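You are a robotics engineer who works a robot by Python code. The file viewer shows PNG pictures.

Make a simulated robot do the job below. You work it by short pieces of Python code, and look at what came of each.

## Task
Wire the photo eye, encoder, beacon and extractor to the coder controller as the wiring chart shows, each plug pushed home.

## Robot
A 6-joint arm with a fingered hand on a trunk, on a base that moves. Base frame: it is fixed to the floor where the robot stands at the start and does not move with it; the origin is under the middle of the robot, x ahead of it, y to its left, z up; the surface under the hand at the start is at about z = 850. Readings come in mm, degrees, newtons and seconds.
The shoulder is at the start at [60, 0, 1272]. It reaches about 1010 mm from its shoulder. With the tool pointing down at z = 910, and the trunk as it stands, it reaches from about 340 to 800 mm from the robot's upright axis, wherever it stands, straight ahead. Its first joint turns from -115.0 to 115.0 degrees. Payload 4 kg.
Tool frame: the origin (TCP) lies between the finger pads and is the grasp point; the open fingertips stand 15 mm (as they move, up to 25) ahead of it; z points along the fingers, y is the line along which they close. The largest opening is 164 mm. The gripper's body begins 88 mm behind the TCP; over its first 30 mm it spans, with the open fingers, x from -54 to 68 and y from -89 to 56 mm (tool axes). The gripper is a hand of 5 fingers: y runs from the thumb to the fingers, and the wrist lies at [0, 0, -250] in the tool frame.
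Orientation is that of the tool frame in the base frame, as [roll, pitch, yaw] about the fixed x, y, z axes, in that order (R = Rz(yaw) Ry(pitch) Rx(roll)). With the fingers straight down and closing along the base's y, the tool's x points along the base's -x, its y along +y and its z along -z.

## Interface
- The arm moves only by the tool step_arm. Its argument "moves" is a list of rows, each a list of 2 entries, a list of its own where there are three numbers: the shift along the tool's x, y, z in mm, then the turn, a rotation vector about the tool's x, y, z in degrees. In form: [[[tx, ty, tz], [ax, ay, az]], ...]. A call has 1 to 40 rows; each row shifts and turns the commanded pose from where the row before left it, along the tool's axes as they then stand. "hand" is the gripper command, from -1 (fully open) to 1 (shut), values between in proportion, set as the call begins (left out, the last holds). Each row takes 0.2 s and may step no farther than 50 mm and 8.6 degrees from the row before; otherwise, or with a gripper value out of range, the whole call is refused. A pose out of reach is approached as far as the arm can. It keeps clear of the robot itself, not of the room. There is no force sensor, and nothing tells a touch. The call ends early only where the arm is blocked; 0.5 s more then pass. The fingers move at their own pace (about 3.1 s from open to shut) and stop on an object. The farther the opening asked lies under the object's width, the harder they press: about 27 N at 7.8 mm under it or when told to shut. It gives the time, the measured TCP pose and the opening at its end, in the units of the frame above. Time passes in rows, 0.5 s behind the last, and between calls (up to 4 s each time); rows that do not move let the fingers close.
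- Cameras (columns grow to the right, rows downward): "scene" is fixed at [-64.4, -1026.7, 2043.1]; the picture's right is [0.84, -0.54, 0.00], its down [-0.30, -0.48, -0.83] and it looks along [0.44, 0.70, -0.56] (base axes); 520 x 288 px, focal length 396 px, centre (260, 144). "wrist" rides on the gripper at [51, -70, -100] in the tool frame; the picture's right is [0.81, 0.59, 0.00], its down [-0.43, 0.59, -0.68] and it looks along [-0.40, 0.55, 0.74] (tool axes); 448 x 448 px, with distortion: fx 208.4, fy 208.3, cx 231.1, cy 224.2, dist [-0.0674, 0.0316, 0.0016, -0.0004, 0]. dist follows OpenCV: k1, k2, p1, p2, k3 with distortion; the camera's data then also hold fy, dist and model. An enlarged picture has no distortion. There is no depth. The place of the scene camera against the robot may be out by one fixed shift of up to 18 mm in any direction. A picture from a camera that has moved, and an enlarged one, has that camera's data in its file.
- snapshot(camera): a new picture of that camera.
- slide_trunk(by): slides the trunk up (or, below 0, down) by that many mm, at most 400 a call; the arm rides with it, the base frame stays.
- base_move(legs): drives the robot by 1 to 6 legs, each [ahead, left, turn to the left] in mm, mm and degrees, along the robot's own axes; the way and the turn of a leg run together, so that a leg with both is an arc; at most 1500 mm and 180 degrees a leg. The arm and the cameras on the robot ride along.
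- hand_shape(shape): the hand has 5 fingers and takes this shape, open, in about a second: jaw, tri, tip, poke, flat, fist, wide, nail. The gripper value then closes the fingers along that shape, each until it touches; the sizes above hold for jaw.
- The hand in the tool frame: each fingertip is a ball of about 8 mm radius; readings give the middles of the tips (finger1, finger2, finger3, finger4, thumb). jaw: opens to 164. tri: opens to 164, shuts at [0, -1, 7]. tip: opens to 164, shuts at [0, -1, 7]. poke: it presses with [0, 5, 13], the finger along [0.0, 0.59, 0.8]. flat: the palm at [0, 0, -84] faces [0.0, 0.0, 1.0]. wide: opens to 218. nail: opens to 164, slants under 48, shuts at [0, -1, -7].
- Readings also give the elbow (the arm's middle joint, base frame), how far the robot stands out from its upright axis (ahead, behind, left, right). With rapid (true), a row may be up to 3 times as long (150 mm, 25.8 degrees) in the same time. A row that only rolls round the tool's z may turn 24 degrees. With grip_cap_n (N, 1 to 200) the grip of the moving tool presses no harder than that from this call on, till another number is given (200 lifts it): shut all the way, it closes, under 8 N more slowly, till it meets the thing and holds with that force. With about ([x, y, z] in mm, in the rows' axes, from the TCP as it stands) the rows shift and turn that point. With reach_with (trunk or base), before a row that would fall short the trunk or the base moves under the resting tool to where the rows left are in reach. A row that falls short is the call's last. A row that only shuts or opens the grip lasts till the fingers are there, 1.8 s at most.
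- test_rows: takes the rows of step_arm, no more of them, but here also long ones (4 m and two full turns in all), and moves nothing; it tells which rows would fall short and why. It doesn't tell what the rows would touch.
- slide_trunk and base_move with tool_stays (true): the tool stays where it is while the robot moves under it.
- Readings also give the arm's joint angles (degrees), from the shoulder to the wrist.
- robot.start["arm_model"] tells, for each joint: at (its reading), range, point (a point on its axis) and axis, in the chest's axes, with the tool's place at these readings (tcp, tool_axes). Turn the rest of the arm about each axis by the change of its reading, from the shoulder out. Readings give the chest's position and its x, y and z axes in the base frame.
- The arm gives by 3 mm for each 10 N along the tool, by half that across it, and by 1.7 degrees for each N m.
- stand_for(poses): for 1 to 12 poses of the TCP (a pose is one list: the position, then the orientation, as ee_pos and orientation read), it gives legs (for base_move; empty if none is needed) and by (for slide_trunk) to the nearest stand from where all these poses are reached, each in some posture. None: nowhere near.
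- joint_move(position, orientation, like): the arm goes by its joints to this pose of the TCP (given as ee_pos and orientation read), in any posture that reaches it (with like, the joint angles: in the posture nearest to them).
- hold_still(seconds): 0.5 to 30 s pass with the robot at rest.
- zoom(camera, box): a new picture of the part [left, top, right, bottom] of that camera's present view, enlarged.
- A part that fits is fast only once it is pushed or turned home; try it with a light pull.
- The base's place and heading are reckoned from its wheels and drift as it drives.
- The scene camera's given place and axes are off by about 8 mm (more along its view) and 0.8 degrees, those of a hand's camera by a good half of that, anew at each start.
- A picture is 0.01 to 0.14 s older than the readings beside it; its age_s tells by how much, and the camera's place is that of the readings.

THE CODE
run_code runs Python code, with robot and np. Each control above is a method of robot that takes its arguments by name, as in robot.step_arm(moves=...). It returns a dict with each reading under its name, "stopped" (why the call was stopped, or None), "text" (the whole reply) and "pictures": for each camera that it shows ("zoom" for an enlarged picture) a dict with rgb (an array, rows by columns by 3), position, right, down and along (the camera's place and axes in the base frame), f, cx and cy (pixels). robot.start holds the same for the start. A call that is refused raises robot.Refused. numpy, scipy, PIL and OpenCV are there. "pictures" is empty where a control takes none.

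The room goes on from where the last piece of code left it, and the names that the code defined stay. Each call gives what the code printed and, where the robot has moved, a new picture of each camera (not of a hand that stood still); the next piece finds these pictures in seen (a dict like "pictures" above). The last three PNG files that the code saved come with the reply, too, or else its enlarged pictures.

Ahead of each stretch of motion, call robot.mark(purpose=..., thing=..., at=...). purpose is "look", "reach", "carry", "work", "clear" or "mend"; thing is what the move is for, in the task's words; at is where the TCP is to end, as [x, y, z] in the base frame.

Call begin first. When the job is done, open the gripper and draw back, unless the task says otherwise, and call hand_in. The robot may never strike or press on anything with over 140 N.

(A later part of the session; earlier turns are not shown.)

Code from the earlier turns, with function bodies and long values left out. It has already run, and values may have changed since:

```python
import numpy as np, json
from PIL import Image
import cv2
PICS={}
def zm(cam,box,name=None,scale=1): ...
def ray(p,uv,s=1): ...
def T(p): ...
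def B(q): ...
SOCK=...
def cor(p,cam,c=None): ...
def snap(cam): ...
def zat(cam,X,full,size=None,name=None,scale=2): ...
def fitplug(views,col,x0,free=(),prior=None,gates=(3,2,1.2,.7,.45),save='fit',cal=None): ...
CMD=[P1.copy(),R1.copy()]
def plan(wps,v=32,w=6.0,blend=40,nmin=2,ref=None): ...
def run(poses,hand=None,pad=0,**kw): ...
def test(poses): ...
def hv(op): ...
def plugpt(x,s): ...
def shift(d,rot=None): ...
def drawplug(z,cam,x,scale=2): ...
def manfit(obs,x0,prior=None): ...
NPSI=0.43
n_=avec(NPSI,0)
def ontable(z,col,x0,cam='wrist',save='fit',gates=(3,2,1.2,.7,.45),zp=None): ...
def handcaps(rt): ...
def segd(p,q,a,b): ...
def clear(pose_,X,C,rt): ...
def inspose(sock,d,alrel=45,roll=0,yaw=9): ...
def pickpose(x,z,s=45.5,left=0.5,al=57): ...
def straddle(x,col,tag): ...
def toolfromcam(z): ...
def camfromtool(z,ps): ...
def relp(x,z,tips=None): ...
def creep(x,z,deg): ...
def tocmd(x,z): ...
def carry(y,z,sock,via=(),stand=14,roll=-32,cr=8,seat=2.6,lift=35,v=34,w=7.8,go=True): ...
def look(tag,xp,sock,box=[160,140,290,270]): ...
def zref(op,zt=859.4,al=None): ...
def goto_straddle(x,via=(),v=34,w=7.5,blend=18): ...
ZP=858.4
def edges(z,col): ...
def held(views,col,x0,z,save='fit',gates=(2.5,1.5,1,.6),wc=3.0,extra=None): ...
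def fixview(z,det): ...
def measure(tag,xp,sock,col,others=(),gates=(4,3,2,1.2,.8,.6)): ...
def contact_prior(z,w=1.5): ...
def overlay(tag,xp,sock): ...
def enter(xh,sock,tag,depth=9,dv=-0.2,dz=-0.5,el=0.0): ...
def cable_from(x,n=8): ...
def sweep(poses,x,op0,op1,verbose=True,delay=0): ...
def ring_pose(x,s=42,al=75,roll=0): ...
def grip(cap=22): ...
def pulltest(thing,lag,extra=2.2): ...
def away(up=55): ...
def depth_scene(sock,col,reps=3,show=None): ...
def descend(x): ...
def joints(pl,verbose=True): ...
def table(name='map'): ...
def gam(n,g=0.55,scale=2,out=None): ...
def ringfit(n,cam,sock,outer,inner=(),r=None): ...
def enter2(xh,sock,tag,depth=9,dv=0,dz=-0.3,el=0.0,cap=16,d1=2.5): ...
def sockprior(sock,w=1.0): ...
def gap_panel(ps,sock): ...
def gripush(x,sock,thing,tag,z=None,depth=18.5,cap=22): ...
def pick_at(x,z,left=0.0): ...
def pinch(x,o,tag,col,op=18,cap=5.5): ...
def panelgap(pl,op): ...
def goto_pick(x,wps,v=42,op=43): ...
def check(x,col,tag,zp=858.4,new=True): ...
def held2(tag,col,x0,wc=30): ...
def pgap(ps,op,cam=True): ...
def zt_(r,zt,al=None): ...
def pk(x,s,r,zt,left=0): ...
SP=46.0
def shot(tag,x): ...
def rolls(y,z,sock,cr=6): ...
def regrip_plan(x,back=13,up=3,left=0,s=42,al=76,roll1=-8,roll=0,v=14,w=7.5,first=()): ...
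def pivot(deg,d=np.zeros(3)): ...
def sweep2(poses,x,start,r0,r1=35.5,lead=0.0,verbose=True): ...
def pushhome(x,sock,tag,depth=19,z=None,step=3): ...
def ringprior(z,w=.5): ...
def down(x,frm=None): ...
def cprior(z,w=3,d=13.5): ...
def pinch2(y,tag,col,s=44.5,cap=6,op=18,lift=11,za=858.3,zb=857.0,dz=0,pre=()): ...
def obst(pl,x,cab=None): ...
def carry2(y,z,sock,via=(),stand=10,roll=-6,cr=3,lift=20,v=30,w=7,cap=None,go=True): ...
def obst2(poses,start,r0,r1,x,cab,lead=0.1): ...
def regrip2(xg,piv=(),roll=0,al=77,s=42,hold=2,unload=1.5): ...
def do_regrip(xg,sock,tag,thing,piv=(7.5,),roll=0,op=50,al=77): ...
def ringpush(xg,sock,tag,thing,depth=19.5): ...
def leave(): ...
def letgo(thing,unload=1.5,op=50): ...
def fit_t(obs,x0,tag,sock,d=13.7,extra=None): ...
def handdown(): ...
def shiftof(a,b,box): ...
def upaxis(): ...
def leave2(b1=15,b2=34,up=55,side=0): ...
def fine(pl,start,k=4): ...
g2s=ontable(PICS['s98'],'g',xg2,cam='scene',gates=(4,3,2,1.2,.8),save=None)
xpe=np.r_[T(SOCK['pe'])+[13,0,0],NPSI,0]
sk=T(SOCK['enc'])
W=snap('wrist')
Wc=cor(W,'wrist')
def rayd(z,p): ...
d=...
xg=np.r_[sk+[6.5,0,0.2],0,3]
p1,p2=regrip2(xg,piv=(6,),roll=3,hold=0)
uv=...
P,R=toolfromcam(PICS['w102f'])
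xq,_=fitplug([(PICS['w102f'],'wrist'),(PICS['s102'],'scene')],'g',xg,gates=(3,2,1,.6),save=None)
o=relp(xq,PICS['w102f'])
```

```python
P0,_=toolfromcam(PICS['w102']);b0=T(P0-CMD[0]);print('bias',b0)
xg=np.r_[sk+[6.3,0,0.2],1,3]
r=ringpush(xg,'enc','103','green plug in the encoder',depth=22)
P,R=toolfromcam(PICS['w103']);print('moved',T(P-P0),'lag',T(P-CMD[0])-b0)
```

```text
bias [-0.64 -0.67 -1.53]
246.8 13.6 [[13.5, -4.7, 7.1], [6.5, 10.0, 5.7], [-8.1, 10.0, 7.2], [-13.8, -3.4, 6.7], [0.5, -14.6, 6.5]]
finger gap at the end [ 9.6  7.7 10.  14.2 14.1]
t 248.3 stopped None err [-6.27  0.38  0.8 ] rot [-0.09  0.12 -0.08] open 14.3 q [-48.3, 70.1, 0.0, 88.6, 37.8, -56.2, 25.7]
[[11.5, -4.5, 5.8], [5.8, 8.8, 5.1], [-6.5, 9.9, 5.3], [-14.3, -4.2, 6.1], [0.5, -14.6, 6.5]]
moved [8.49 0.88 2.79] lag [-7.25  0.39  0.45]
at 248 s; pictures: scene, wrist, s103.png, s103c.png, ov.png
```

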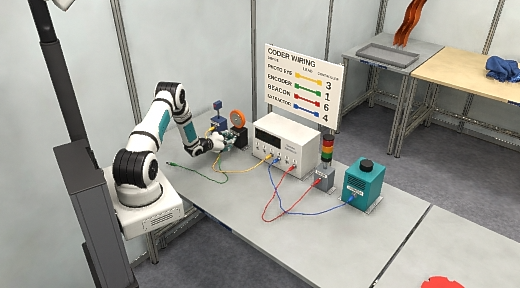

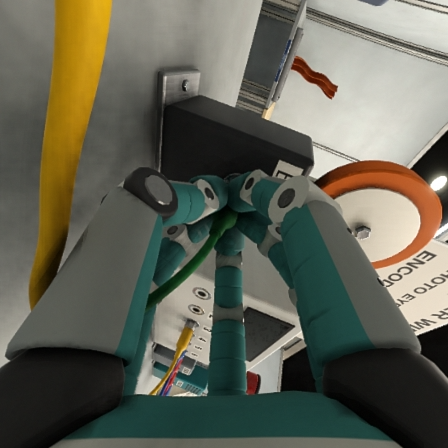

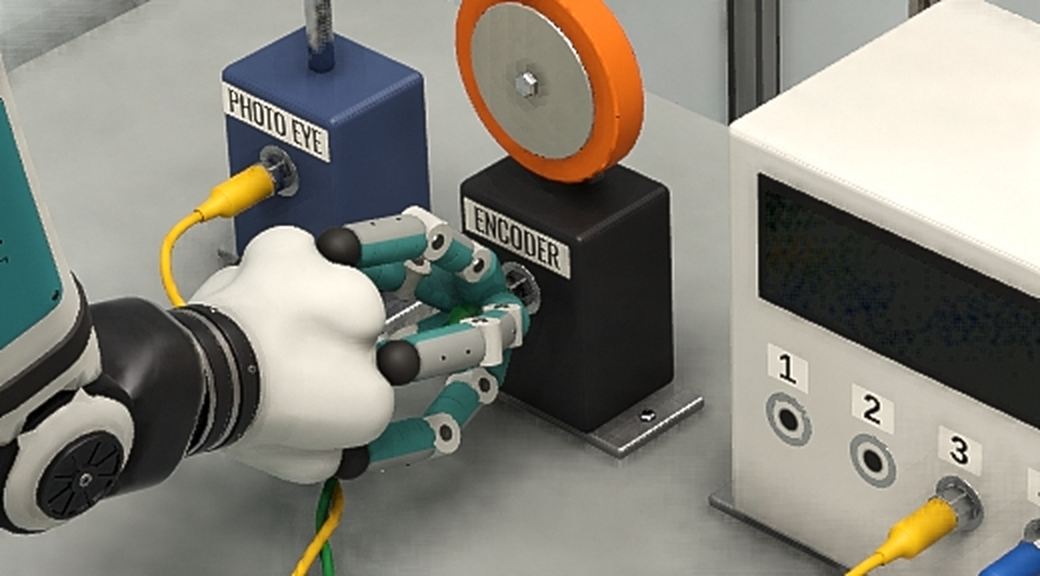

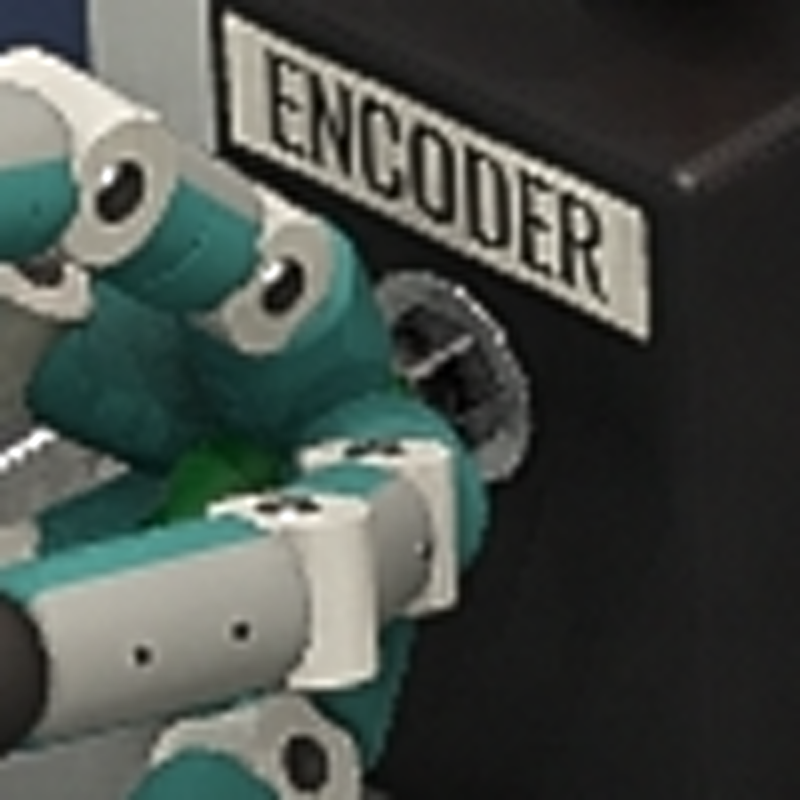

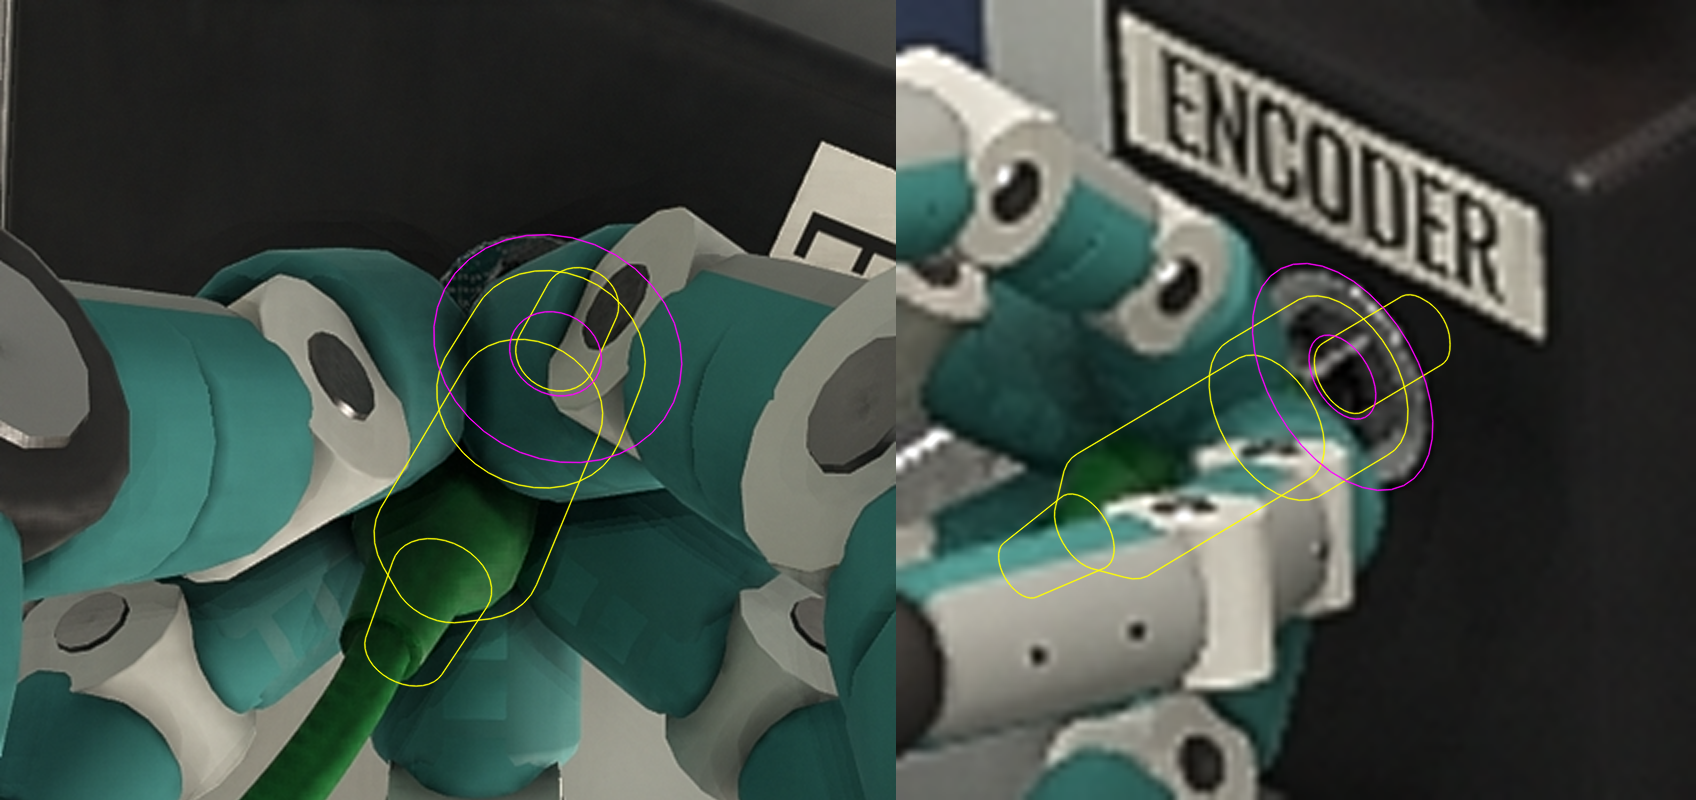

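```python
r=pulltest('green plug in the encoder',7.0,2.4)
xp=np.r_[sk+[13,0,0],NPSI,0]
look('104',xp,'enc');P1,R=toolfromcam(PICS['w104']);print('moved',T(P1-P),'lag',T(P1-CMD[0])-b0)
p,q='s103c','s104c'
print('finger',shiftof(PICS[p]['rgb'],PICS[q]['rgb'],(220,200,340,360)),'nut',shiftof(PICS[p]['rgb'],PICS[q]['rgb'],(410,330,480,400)))
Image.fromarray(cv2.resize(np.hstack([PICS[p]['rgb'],PICS[q]['rgb']]),None,fx=2,fy=2,interpolation=cv2.INTER_CUBIC)).save('cmp.png')
Sf=snap('scene');zs=zat('scene',plugpt(g2s,30),Sf,name='sg2');xg2=ontable(zs,'g',g2s,cam='scene',gates=(8,6,4,3,2,1.2,.8),save=None);print(xg2,g2s)
table()
old=tuple(c.copy() for c in CMD);CMD[0],CMD[1]=shift(0.3*n_);st=tuple(c.copy() for c in CMD)
xg2=np.r_[527.4,428.6,ZP,105.6,0.2]
mid=pk(np.r_[660,400,ZP,55,0],SP,23.5,965)
pl=plan(leave2(22,40,60)+[mid,pk(xg2,SP,23.5,915),pk(xg2,SP,23.5,885)],v=38,w=7,blend=14)
CMD[0],CMD[1]=old
o=joints(pl);print(obst2(fine(pl[:4],st),st,[33]*5,33,xp,cable_from(xp),lead=5))
cabY=[plugpt(xpe,62)]+[B(np.array(p,float)) for p in((780,410,920),(755,385,918),(745,350,915),(743,315,900),(720,270,880),(650,220,857))]
print(obst2(pl,st,[33]*5,33,xpe,cabY,lead=5))
```

```text
t 249.2 stopped None err [ 1.5  -0.85  2.  ] rot [ 0.12 -0.03 -0.2 ] open 14.3 q [-48.5, 69.8, 0.0, 89.2, 37.7, -56.9, 26.1]
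moved [-0.6  -0.14 -0.05] lag [1.55 0.32 0.4 ]
finger [-3.38  1.12] nut [-0.88 -0.88]
plug [525.91 425.81 858.39 109.51   0.1 ] {} n [(127, 33)] med 0.46
[525.91 425.81 858.39 109.51   0.1 ] [527.99 426.79 858.39 105.71  -0.11]
[[ -49  -50  -50  -50  -50  -49  -48  -48  -47  -47  -47  -46  -46  -45  -44  -43  -43  -43  -43  -43  -43  -43]
 [  69   66   60   57   54   52   50   48   46   45   43   42   42   44   45   46   48   49   51   53   55   57]
 [  92   96  101  105  109  111  113  115  116  116  116  115  114  114  113  111  110  108  105  103  101  100]
 [  38   38   39   34   28   21   14    6   -2  -11  -22  -34  -47  -57  -66  -74  -81  -88  -95 -101 -101 -100]
 [ -58  -59  -59  -57  -54  -51  -47  -43  -39  -35  -32  -28  -28  -31  -33  -36  -39  -41  -44  -47  -47  -47]
 [  27   28   27   27   28   29   30   32   34   38   44   52   59   63   65   67   68   69   69   70   68   67]
 [   0    0    0    0    0    0    0    0    0    0    0    0    0    0    0    0    0    0    0    0    0    0]]
[[14 14 15 16 13 12 11 11 12 15 20 27 30 33 36 40]
 [16 16 17 17 14 11  9  7  7 10 16 23 25 27 29 32]]
[[ 88  99 117 120 117 116 118 124 133 136 137 141 146 153 160 166 174 181 188 196 194 192]
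 [ -8  -4  30  40  42  44  48  57  62  69  78  86  94 101 107 113 115 119 124 130 125 120]]
at 249 s; pictures: scene, wrist, cmp.png, sg2.png, map.png
```

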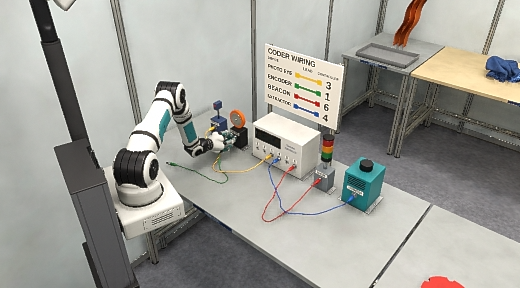

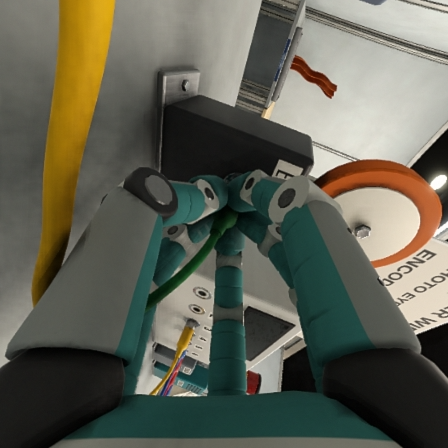

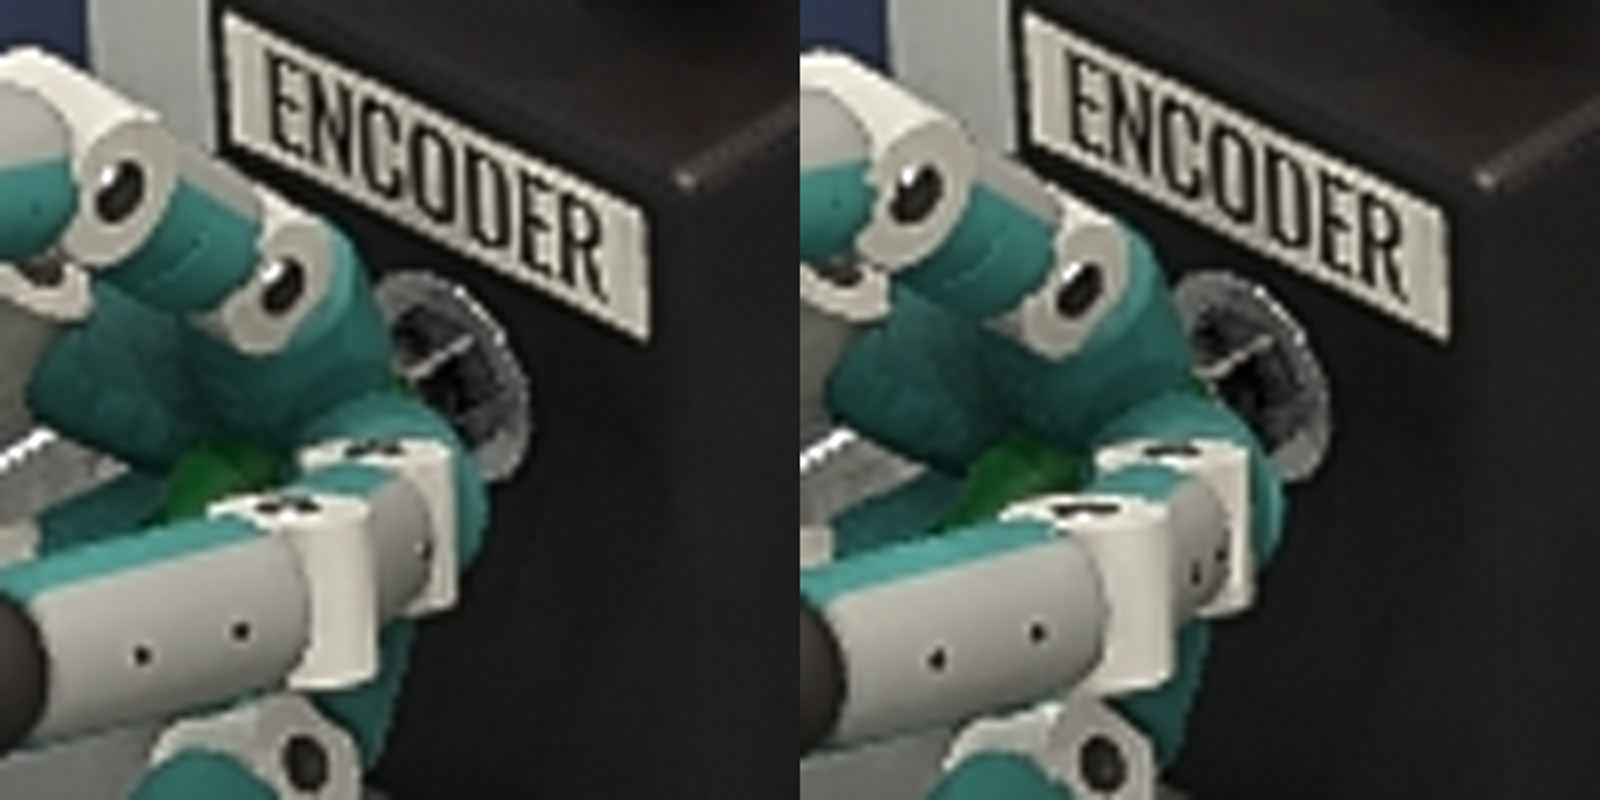

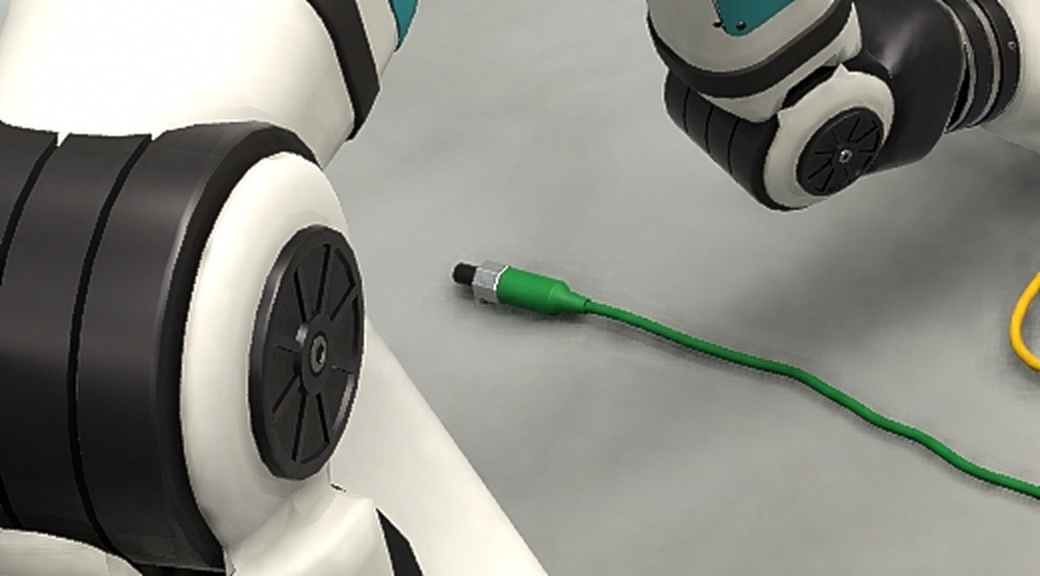

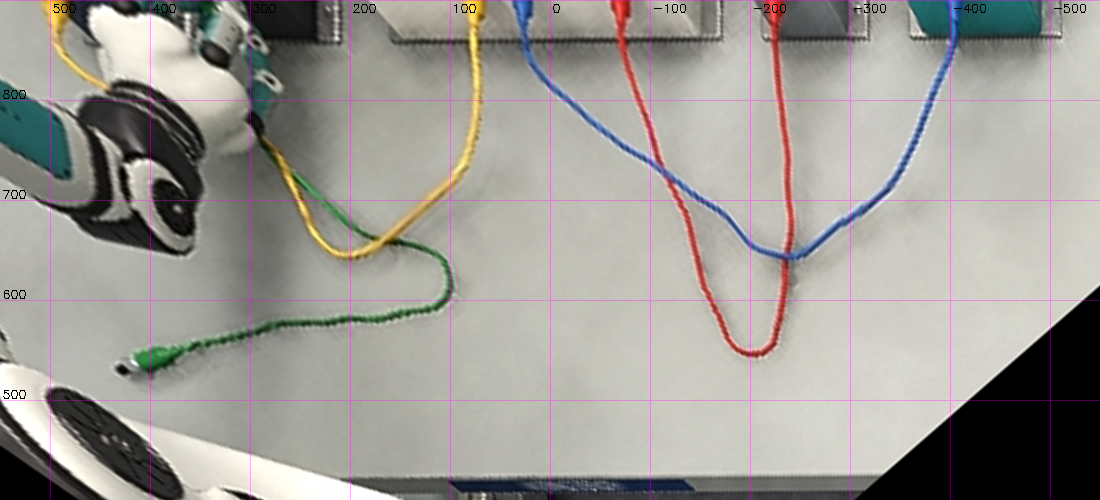

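```python
xg2=np.r_[525.2,428.0,ZP,109.4,0.2]
letgo('green plug in the encoder',unload=1.2)
pl=plan(leave2(22,40,60)+[mid,pk(xg2,SP,23.5,915),pk(xg2,SP,23.5,878)],v=38,w=7,blend=14)
test(pl)
robot.mark(purpose='reach',thing='green plug for socket 1 of the controller',at=pl[-1][0].tolist())
r=run(pl+[pk(xg2,SP,23.5,871),pk(xg2,SP,23.5,865.5)][:0],hand=hv(45));print(r['fingertips'])
z=zm('wrist',[150,120,280,250],'w105',2);zc=camfromtool(z,CMD)
Image.fromarray(drawplug(zc,'wrist',xg2+[0,0,-1.2,0,0])).save('ov.png')
table();depth_scene('enc','g')
```

```text
t 250.4 stopped None err [ 1.   -0.45  0.8 ] rot [-0.09  0.12 -0.18] open 44.2 q [-48.4, 69.7, 0.0, 89.3, 37.6, -56.7, 26.1]
[[26.4, -8.8, 6.3], [16.2, 21.4, 5.7], [-16.0, 21.7, 5.7], [-25.5, -8.6, 5.7], [-0.2, -30.0, 6.4]]
every row is in reach
fingertips at the last pose, as now bent (base frame): [[376.0, 520.0, 899.0], [391.0, 549.0, 915.0], [423.0, 555.0, 900.0], [428.0, 530.0, 874.0], [398.0, 506.0, 873.0]]
t 255.3 stopped None err [-0.88  0.71  1.  ] rot [-0.06  0.13  0.03] open 44.8 q [-43.2, 58.6, 0.0, 97.3, -104.9, -48.7, 68.6]
[[28.3, -9.3, 5.9], [17.9, 23.5, 5.5], [-17.7, 25.0, 5.9], [-29.0, -8.9, 5.6], [-0.5, -30.2, 6.9]]
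enc depth,yaw,pitch [13.71 -0.61  1.85] sd [1.16 2.56 2.34]
at 255 s; pictures: scene, wrist, ov.png, map.png, crop.png
```

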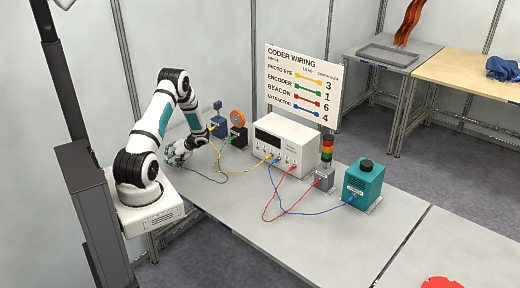

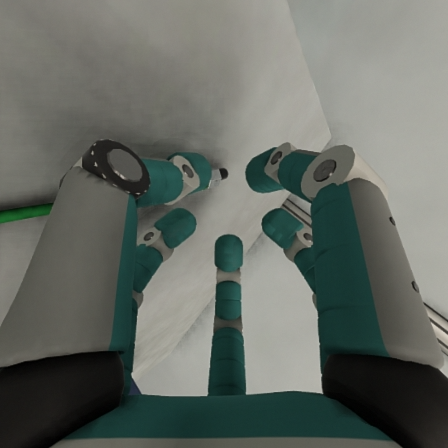

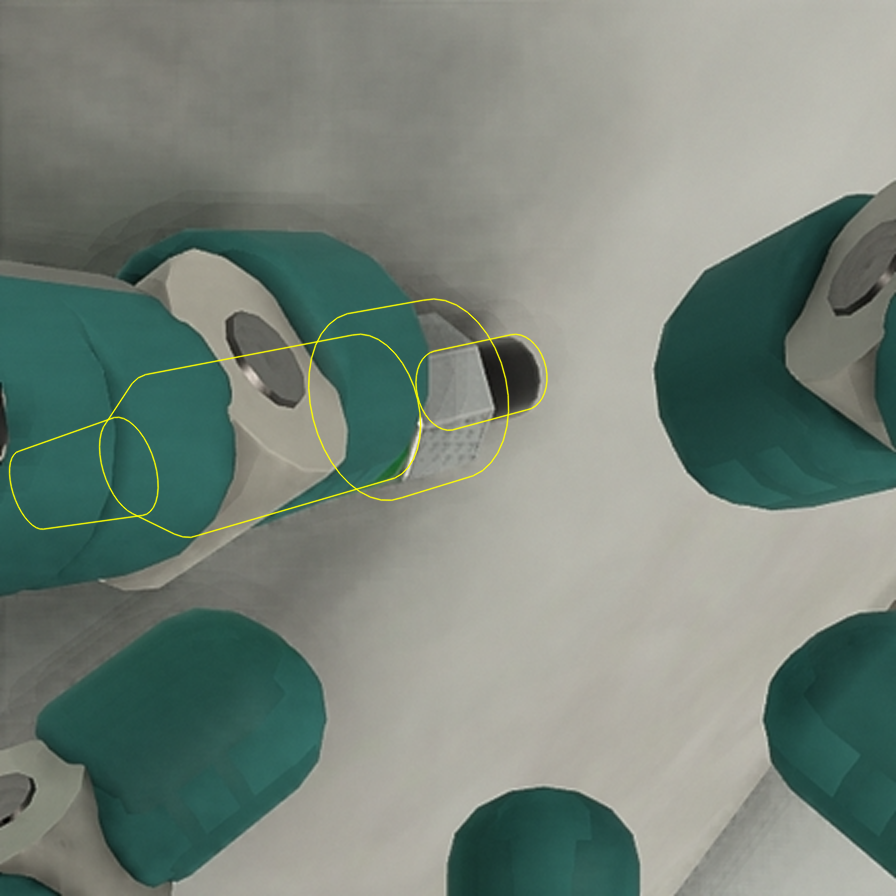

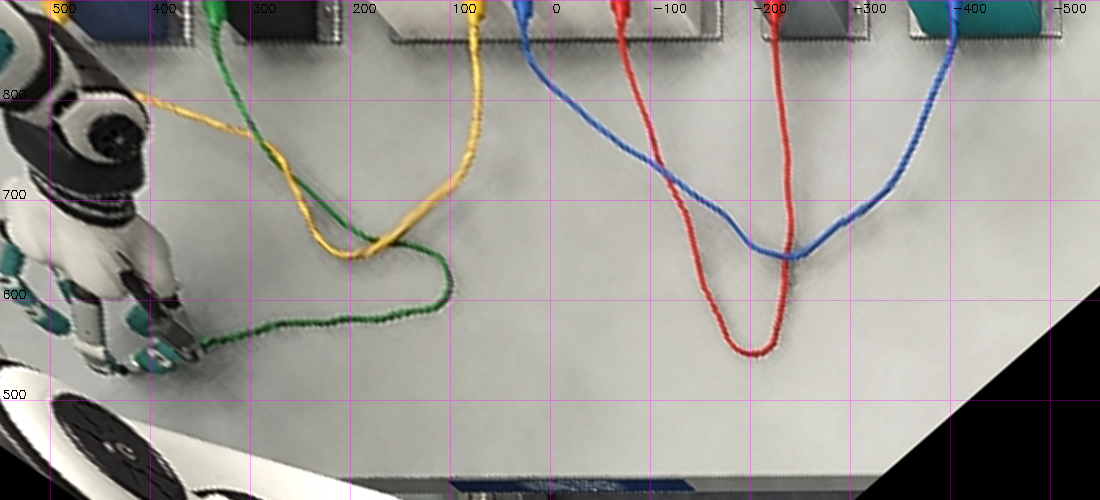

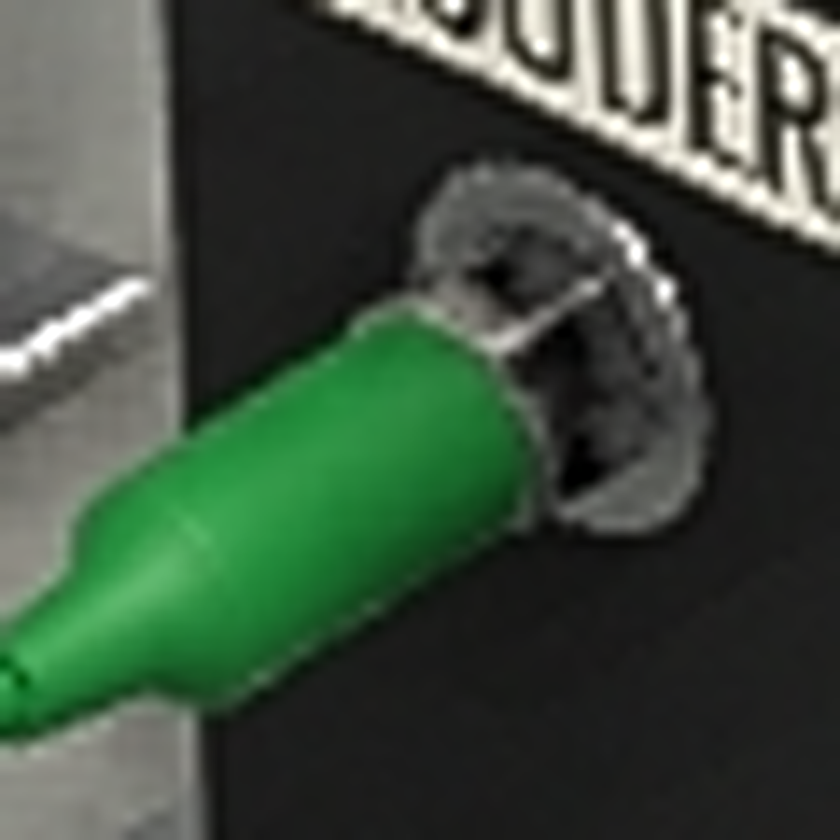

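```python
r=run([pk(xg2,SP-1,23.5,872),pk(xg2,SP-1,23.5,867.5),pk(xg2,SP-1,23.5,865.5)]);print(r['fingertips'])
y,o=check(xg2,'g','106',zp=858.4-1.0)
```

```text
t 256.2 stopped None err [ 1.06 -0.81  1.5 ] rot [-0.06  0.13 -0.07] open 44.8 q [-43.2, 60.3, 0.0, 96.3, -104.3, -48.5, 67.8]
[[28.3, -9.3, 5.9], [17.9, 23.5, 5.5], [-17.7, 25.0, 5.9], [-29.0, -8.9, 5.6], [-0.5, -30.2, 6.9]]
plug [524.41 426.32 857.4  108.62   0.19] {} n [(440, 85)] med 0.53
f1(24.8,26.7,28.8) f2(10.8,-0.8,44.0) f3(23.6,-30.6,29.3) f4(47.3,-20.2,4.7) th(47.1,15.4,3.5)
off: left 2.4, s 47.2
at 256 s; pictures: scene, wrist, w106.png, fit.png
```

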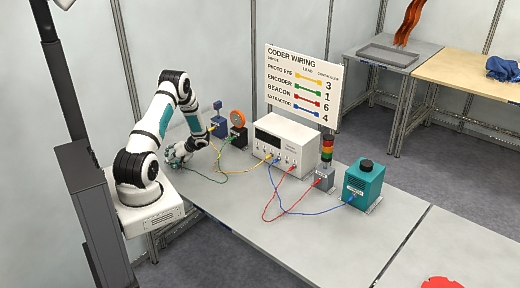

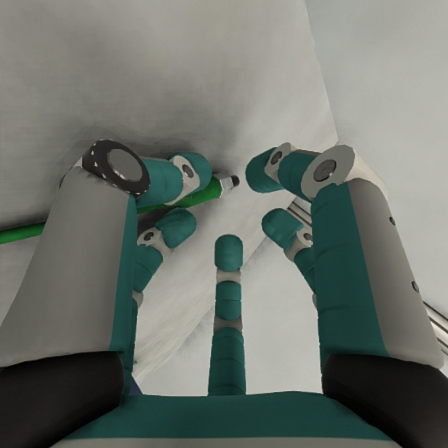

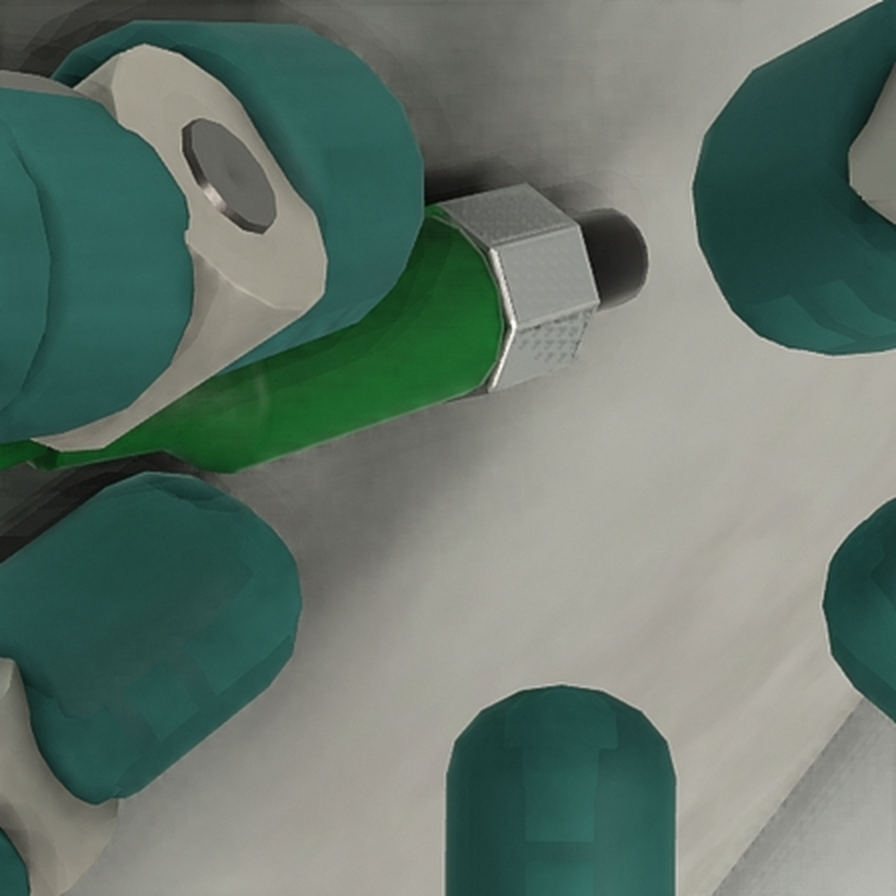

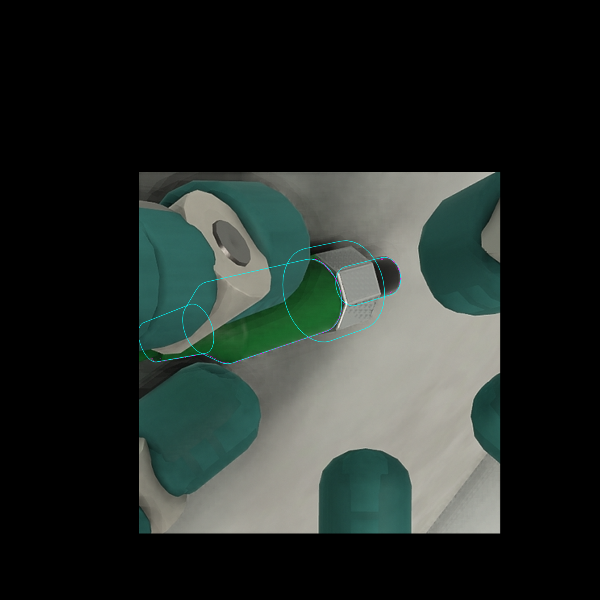

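```python
y,o=check(xg2,'g','106',zp=858.4-1.2,new=False)
z=pinch2(y,'107','g',dz=1.3)
gam('w107',.7)
```

```text
plug [524.48 426.67 857.2  108.7    0.19] {} n [(436, 85)] med 0.45
f1(25.1,26.9,29.0) f2(11.1,-0.6,44.2) f3(23.9,-30.4,29.5) f4(47.6,-19.9,4.9) th(47.4,15.6,3.7)
off: left 2.1, s 47.5
t 257.1 stopped None err [ 2.4  -0.02  4.  ] rot [-0.3  -0.11 -0.14] open 44.9 q [-43.3, 61.0, 0.0, 96.3, -103.0, -47.8, 67.2]
[[28.3, -9.3, 5.9], [17.9, 23.5, 5.5], [-17.7, 25.0, 5.9], [-27.0, -7.4, 4.5], [0.8, -26.7, 4.7]]
t 258.2 stopped None err [1.62 1.24 1.3 ] rot [-0.25  0.2  -0.09] open 35.9 q [-43.3, 61.5, 0.0, 96.0, -102.8, -47.9, 66.8]
[[18.2, -6.1, 2.2], [10.6, 14.1, 2.5], [-10.0, 13.6, 3.0], [-20.7, -3.6, 4.5], [-0.3, -22.0, 4.9]]
t 259.0 stopped None err [0.92 0.62 2.  ] rot [-0.16  0.22 -0.13] open 33.4 q [-43.3, 59.5, 0.0, 97.3, -103.3, -48.0, 67.7]
[[20.2, -6.7, 4.8], [11.1, 16.0, 4.5], [-11.2, 16.5, 5.4], [-21.8, -3.9, 5.2], [-0.2, -23.7, 5.9]]
tip distance 29.3
view fix [-0.38 -0.47 -0.67] [0. 0. 0.] res 0
at 259 s; pictures: scene, wrist, s107.png, s107c.png, w107g.png
```

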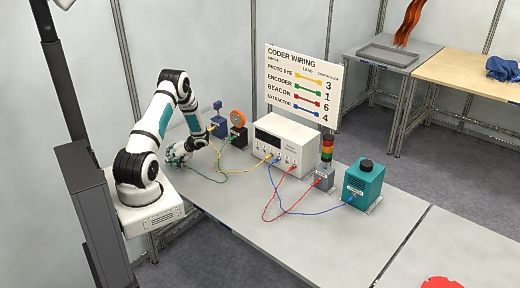

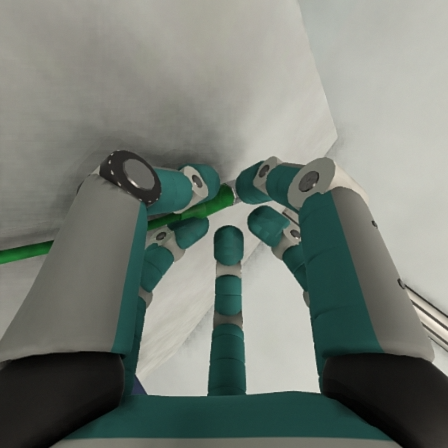

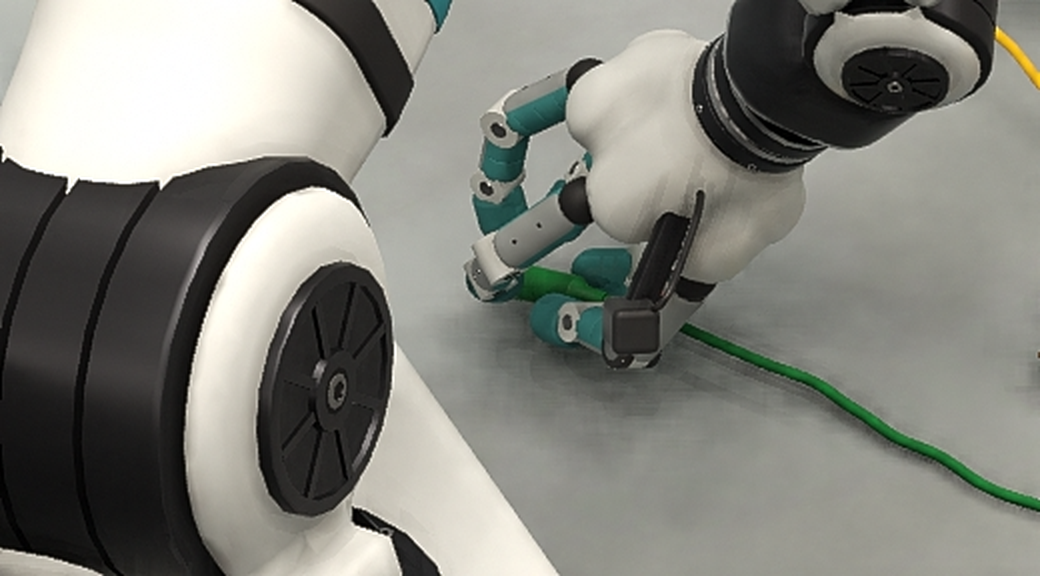

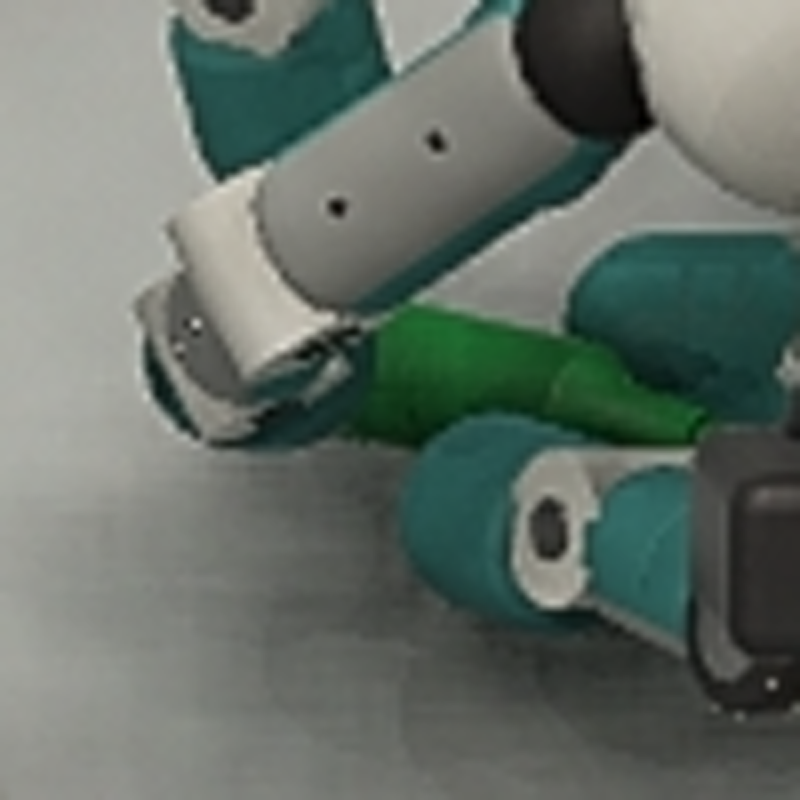

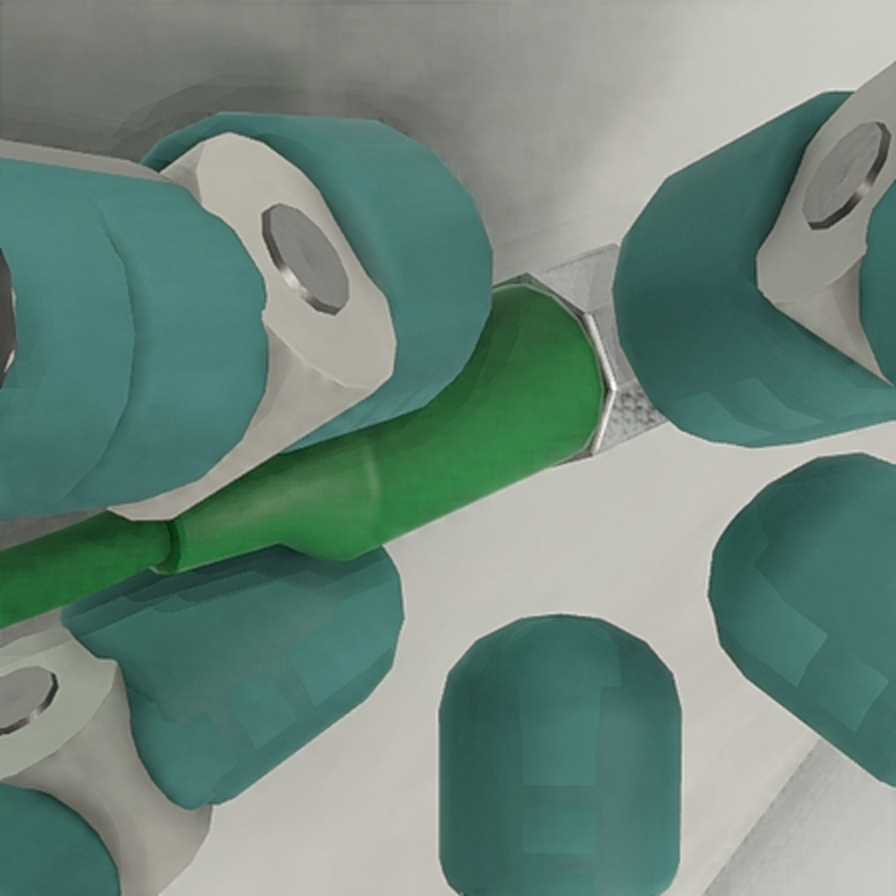

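```python
obs=[('w107f','wrist',{'rear':[(175,522),(180,545),(176,570)],'tail':[(200,565),(240,555),(270,547)],'body':[(310,554),(345,559),(400,538),(470,505),(550,466),(497,288)],'front':[(530,286),(570,311),(595,355),(604,395),(595,432),(575,455)]})]
y2=manfit(obs,y+[0,0,13,0,0],prior=cprior(PICS['w107f'],1,14.6));relp(y2,PICS['w107f'])
y2b=manfit(obs,y2,prior=cprior(PICS['w107f'],.01,14.6));relp(y2b,PICS['w107f'])
q=dict(PICS['s107c']);q['cx']+=d[0] if np.ndim(d) else 3.1;q['cy']+=d[1] if np.ndim(d) else -6.6;PICS['s107d']=q
a=drawplug(PICS['w107f'],'wrist',y2)[:800];b=drawplug(PICS['s107d'],'scene',y2,2);bb=np.zeros((800,800,3),np.uint8);bb[:b.shape[0],:b.shape[1]]=b
Image.fromarray(np.hstack([a,bb])).save('ov.png')
rolls(y2,PICS['w107f'],'s1',cr=3)
```

```text
plug [523.81 429.84 870.31 110.67  -0.56] rms 0.53 sd [0.23 0.69 0.23 0.71 0.51]
f1(30.3,20.4,18.7) f2(22.5,-0.6,28.4) f3(31.1,-18.6,18.4) f4(46.5,-14.6,1.8) th(47.1,14.5,-1.1)
plug [523.82 429.74 870.33 110.58  -0.63] rms 0.53 sd [0.24 1.16 0.3  1.13 0.8 ]
f1(30.3,20.3,18.6) f2(22.4,-0.7,28.4) f3(31.0,-18.7,18.3) f4(46.4,-14.7,1.7) th(47.1,14.4,-1.1)
0 [-31.  51. 103.  35. -21.  15.] 0.0 [-10.  -7.  -7.  -2.   2.] 22.2
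-10 [-35.  53. 100.  57. -26. -10.] 0.0 [-5. -6. -7. -2.  1.] 22.2
-16 [-37.  54.  99.  66. -30. -21.] 0.0 [-1. -3. -4. -1. -0.] 22.3
-22 [-39.  56.  97.  72. -34. -29.] 0.0 [ 2. -1. -2.  0. -1.] 22.3
-28 [-40.  58.  94.  76. -39. -36.] 0.0 [ 4.  1.  0.  2. -2.] 22.3
-34 [-42.  60.  92.  79. -44. -42.] 0.0 [ 6.  4.  3.  4. -3.] 22.4
at 259 s; pictures: ov.png
```

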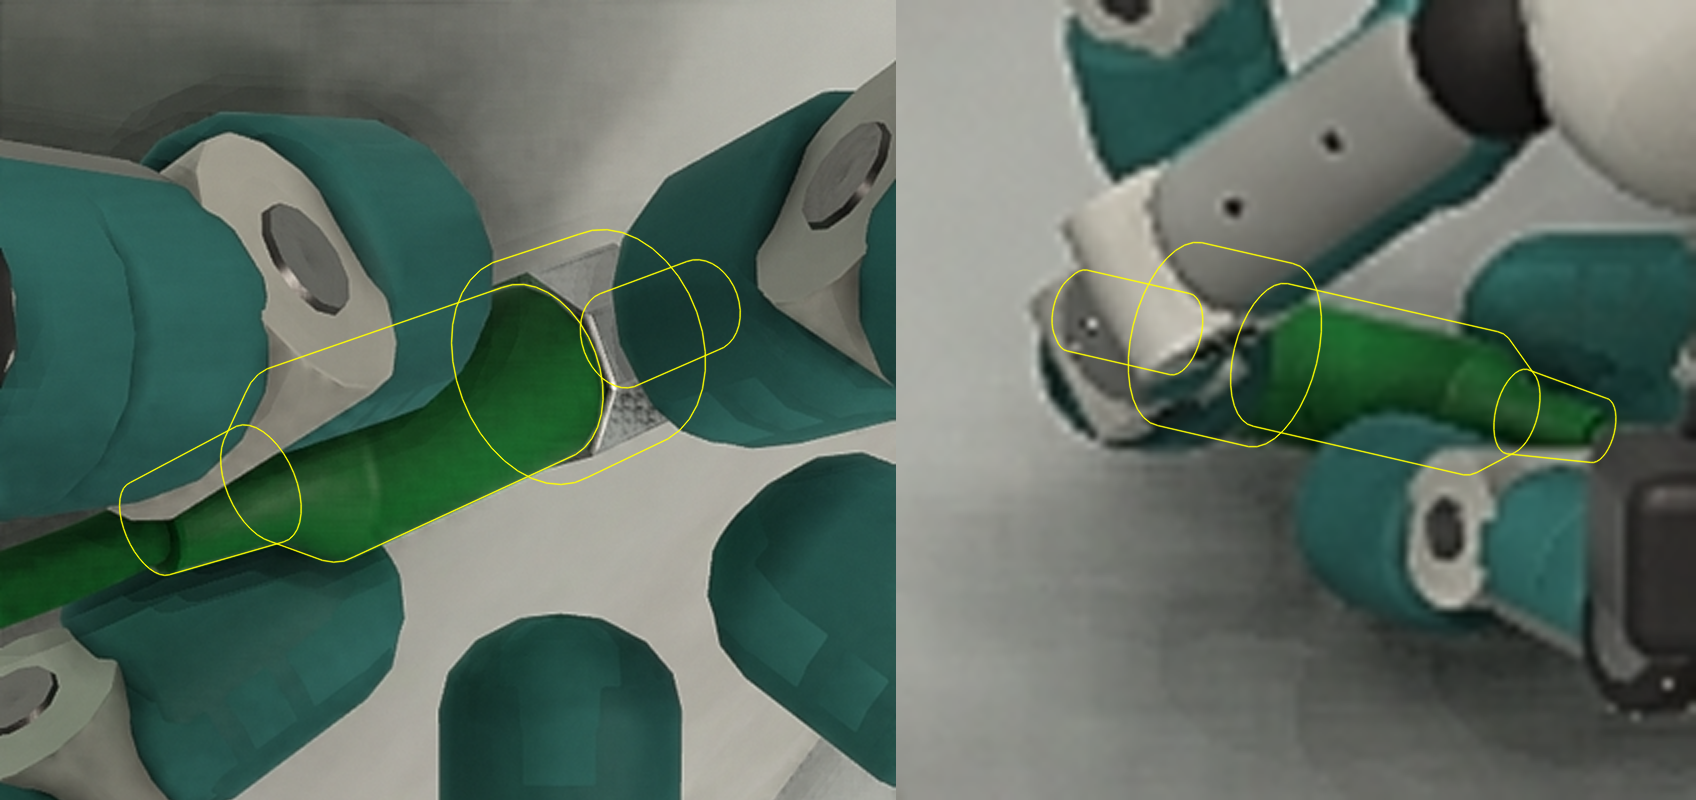

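```python
via=[((605,398,918),85,0,0),((720,305,952),48,0,-8),((808,172,942),14,0,-24)]
pl=carry2(y2,PICS['w107f'],'s1',via=via,roll=-30,stand=10,cr=2,v=28,w=6,go=False)
o=joints(pl);print(np.abs(np.diff(o,axis=0)).max(0).round(1))
xenc=np.r_[T(SOCK['enc'])+[13,0,0],NPSI,0];xs3=np.r_[T(SOCK['s3'])+[13,0,0],NPSI,0]
print(obst(pl,xenc));print(obst(pl,xpe,cabY)[1]);print(obst(pl,xs3));print([round(pgap(p,30)) for p in pl]);test(pl)
```

```text
23 rows
[[ -43  -43  -42  -41  -41  -40  -40  -39  -39  -39  -39  -40  -40  -40  -41  -41  -42  -42  -42  -42  -41  -41  -41]
 [  59   57   55   54   52   51   49   48   46   45   44   44   43   43   44   45   46   48   49   52   55   57   59]
 [  98   99  101  103  105  107  109  111  112  114  114  115  115  115  114  113  112  110  107  104   99   95   94]
 [-104 -103  -99  -95  -90  -85  -79  -71  -63  -54  -45  -34  -23   -9    4   18   30   41   51   60   68   73   76]
 [ -48  -47  -46  -43  -41  -39  -36  -34  -32  -30  -28  -27  -26  -25  -25  -26  -27  -30  -32  -35  -38  -40  -41]
 [  68   68   69   69   69   68   66   63   59   54   49   43   35   26   15    5   -4  -12  -18  -25  -31  -35  -37]
 [   0    0    0    0    0    0    0    0    0    0    0    0    0    0    0    0    0    0    0    0    0    0    0]]
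[ 0.8  3.2  4.6 13.8  2.7 10.4  0. ]
[[194. 194. 191. 187. 181. 169. 156. 144. 135. 125. 114. 105.  94.  85.  79.  73.  69.  65.  65.  65.  62.  62.  64.]
 [143. 145. 136. 126. 117. 110. 105. 101.  93.  86.  80.  72.  65.  61.  58.  53.  51.  54.  56.  59.  59.  48.  44.]]
[114. 119. 112. 102.  93.  86.  80.  76.  73.  68.  66.  63.  64.  60.  58.  61.  66.  73.  77.  69.  56.  51.  51.]
[[279. 282. 283. 285. 287. 290. 284. 277. 271. 260. 247. 235. 222. 208. 194. 181. 165. 147. 130. 110.  88.  73.  65.]
 [261. 264. 266. 267. 269. 270. 264. 257. 251. 239. 227. 217. 205. 192. 178. 164. 151. 138. 123. 104.  84.  70.  64.]]
[216, 218, 221, 220, 207, 195, 184, 174, 164, 155, 146, 137, 127, 117, 108, 99, 89, 76, 63, 49, 34, 24, 18]
every row is in reach
fingertips at the last pose, as now bent (base frame): [[744.0, 360.0, 926.0], [757.0, 351.0, 945.0], [753.0, 327.0, 946.0], [738.0, 319.0, 929.0], [732.0, 341.0, 914.0]]
at 259 s; pictures: scene, wrist
```

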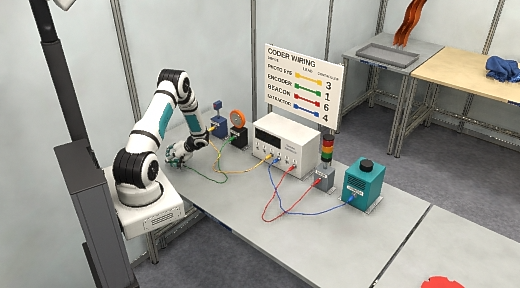

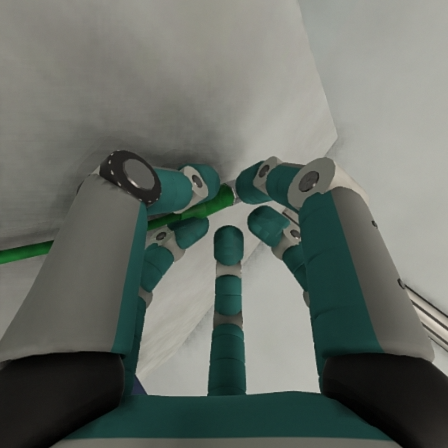

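```python
robot.mark(purpose='carry',thing='green plug to socket 1 of the controller',at=pl[-1][0].tolist())
xp=carry2(y2,PICS['w107f'],'s1',via=via,roll=-30,stand=10,cr=2,v=28,w=6,go=True)
look('108',xp,'s1');gam('w108',.8);overlay('108',xp,'s1')
```

```text
23 rows
t 264.1 stopped None err [ 2.19 -1.24  2.68] rot [-0.12  0.13 -0.04] open 29.1 q [-40.8, 58.2, 0.0, 93.7, 76.0, -40.8, -37.0]
[[18.6, -5.7, 4.6], [9.7, 13.4, 4.7], [-9.7, 14.1, 4.0], [-21.0, -2.6, 5.8], [-0.2, -22.3, 6.3]]
at 264 s; pictures: scene, wrist, s108c.png, w108g.png, ov.png
```

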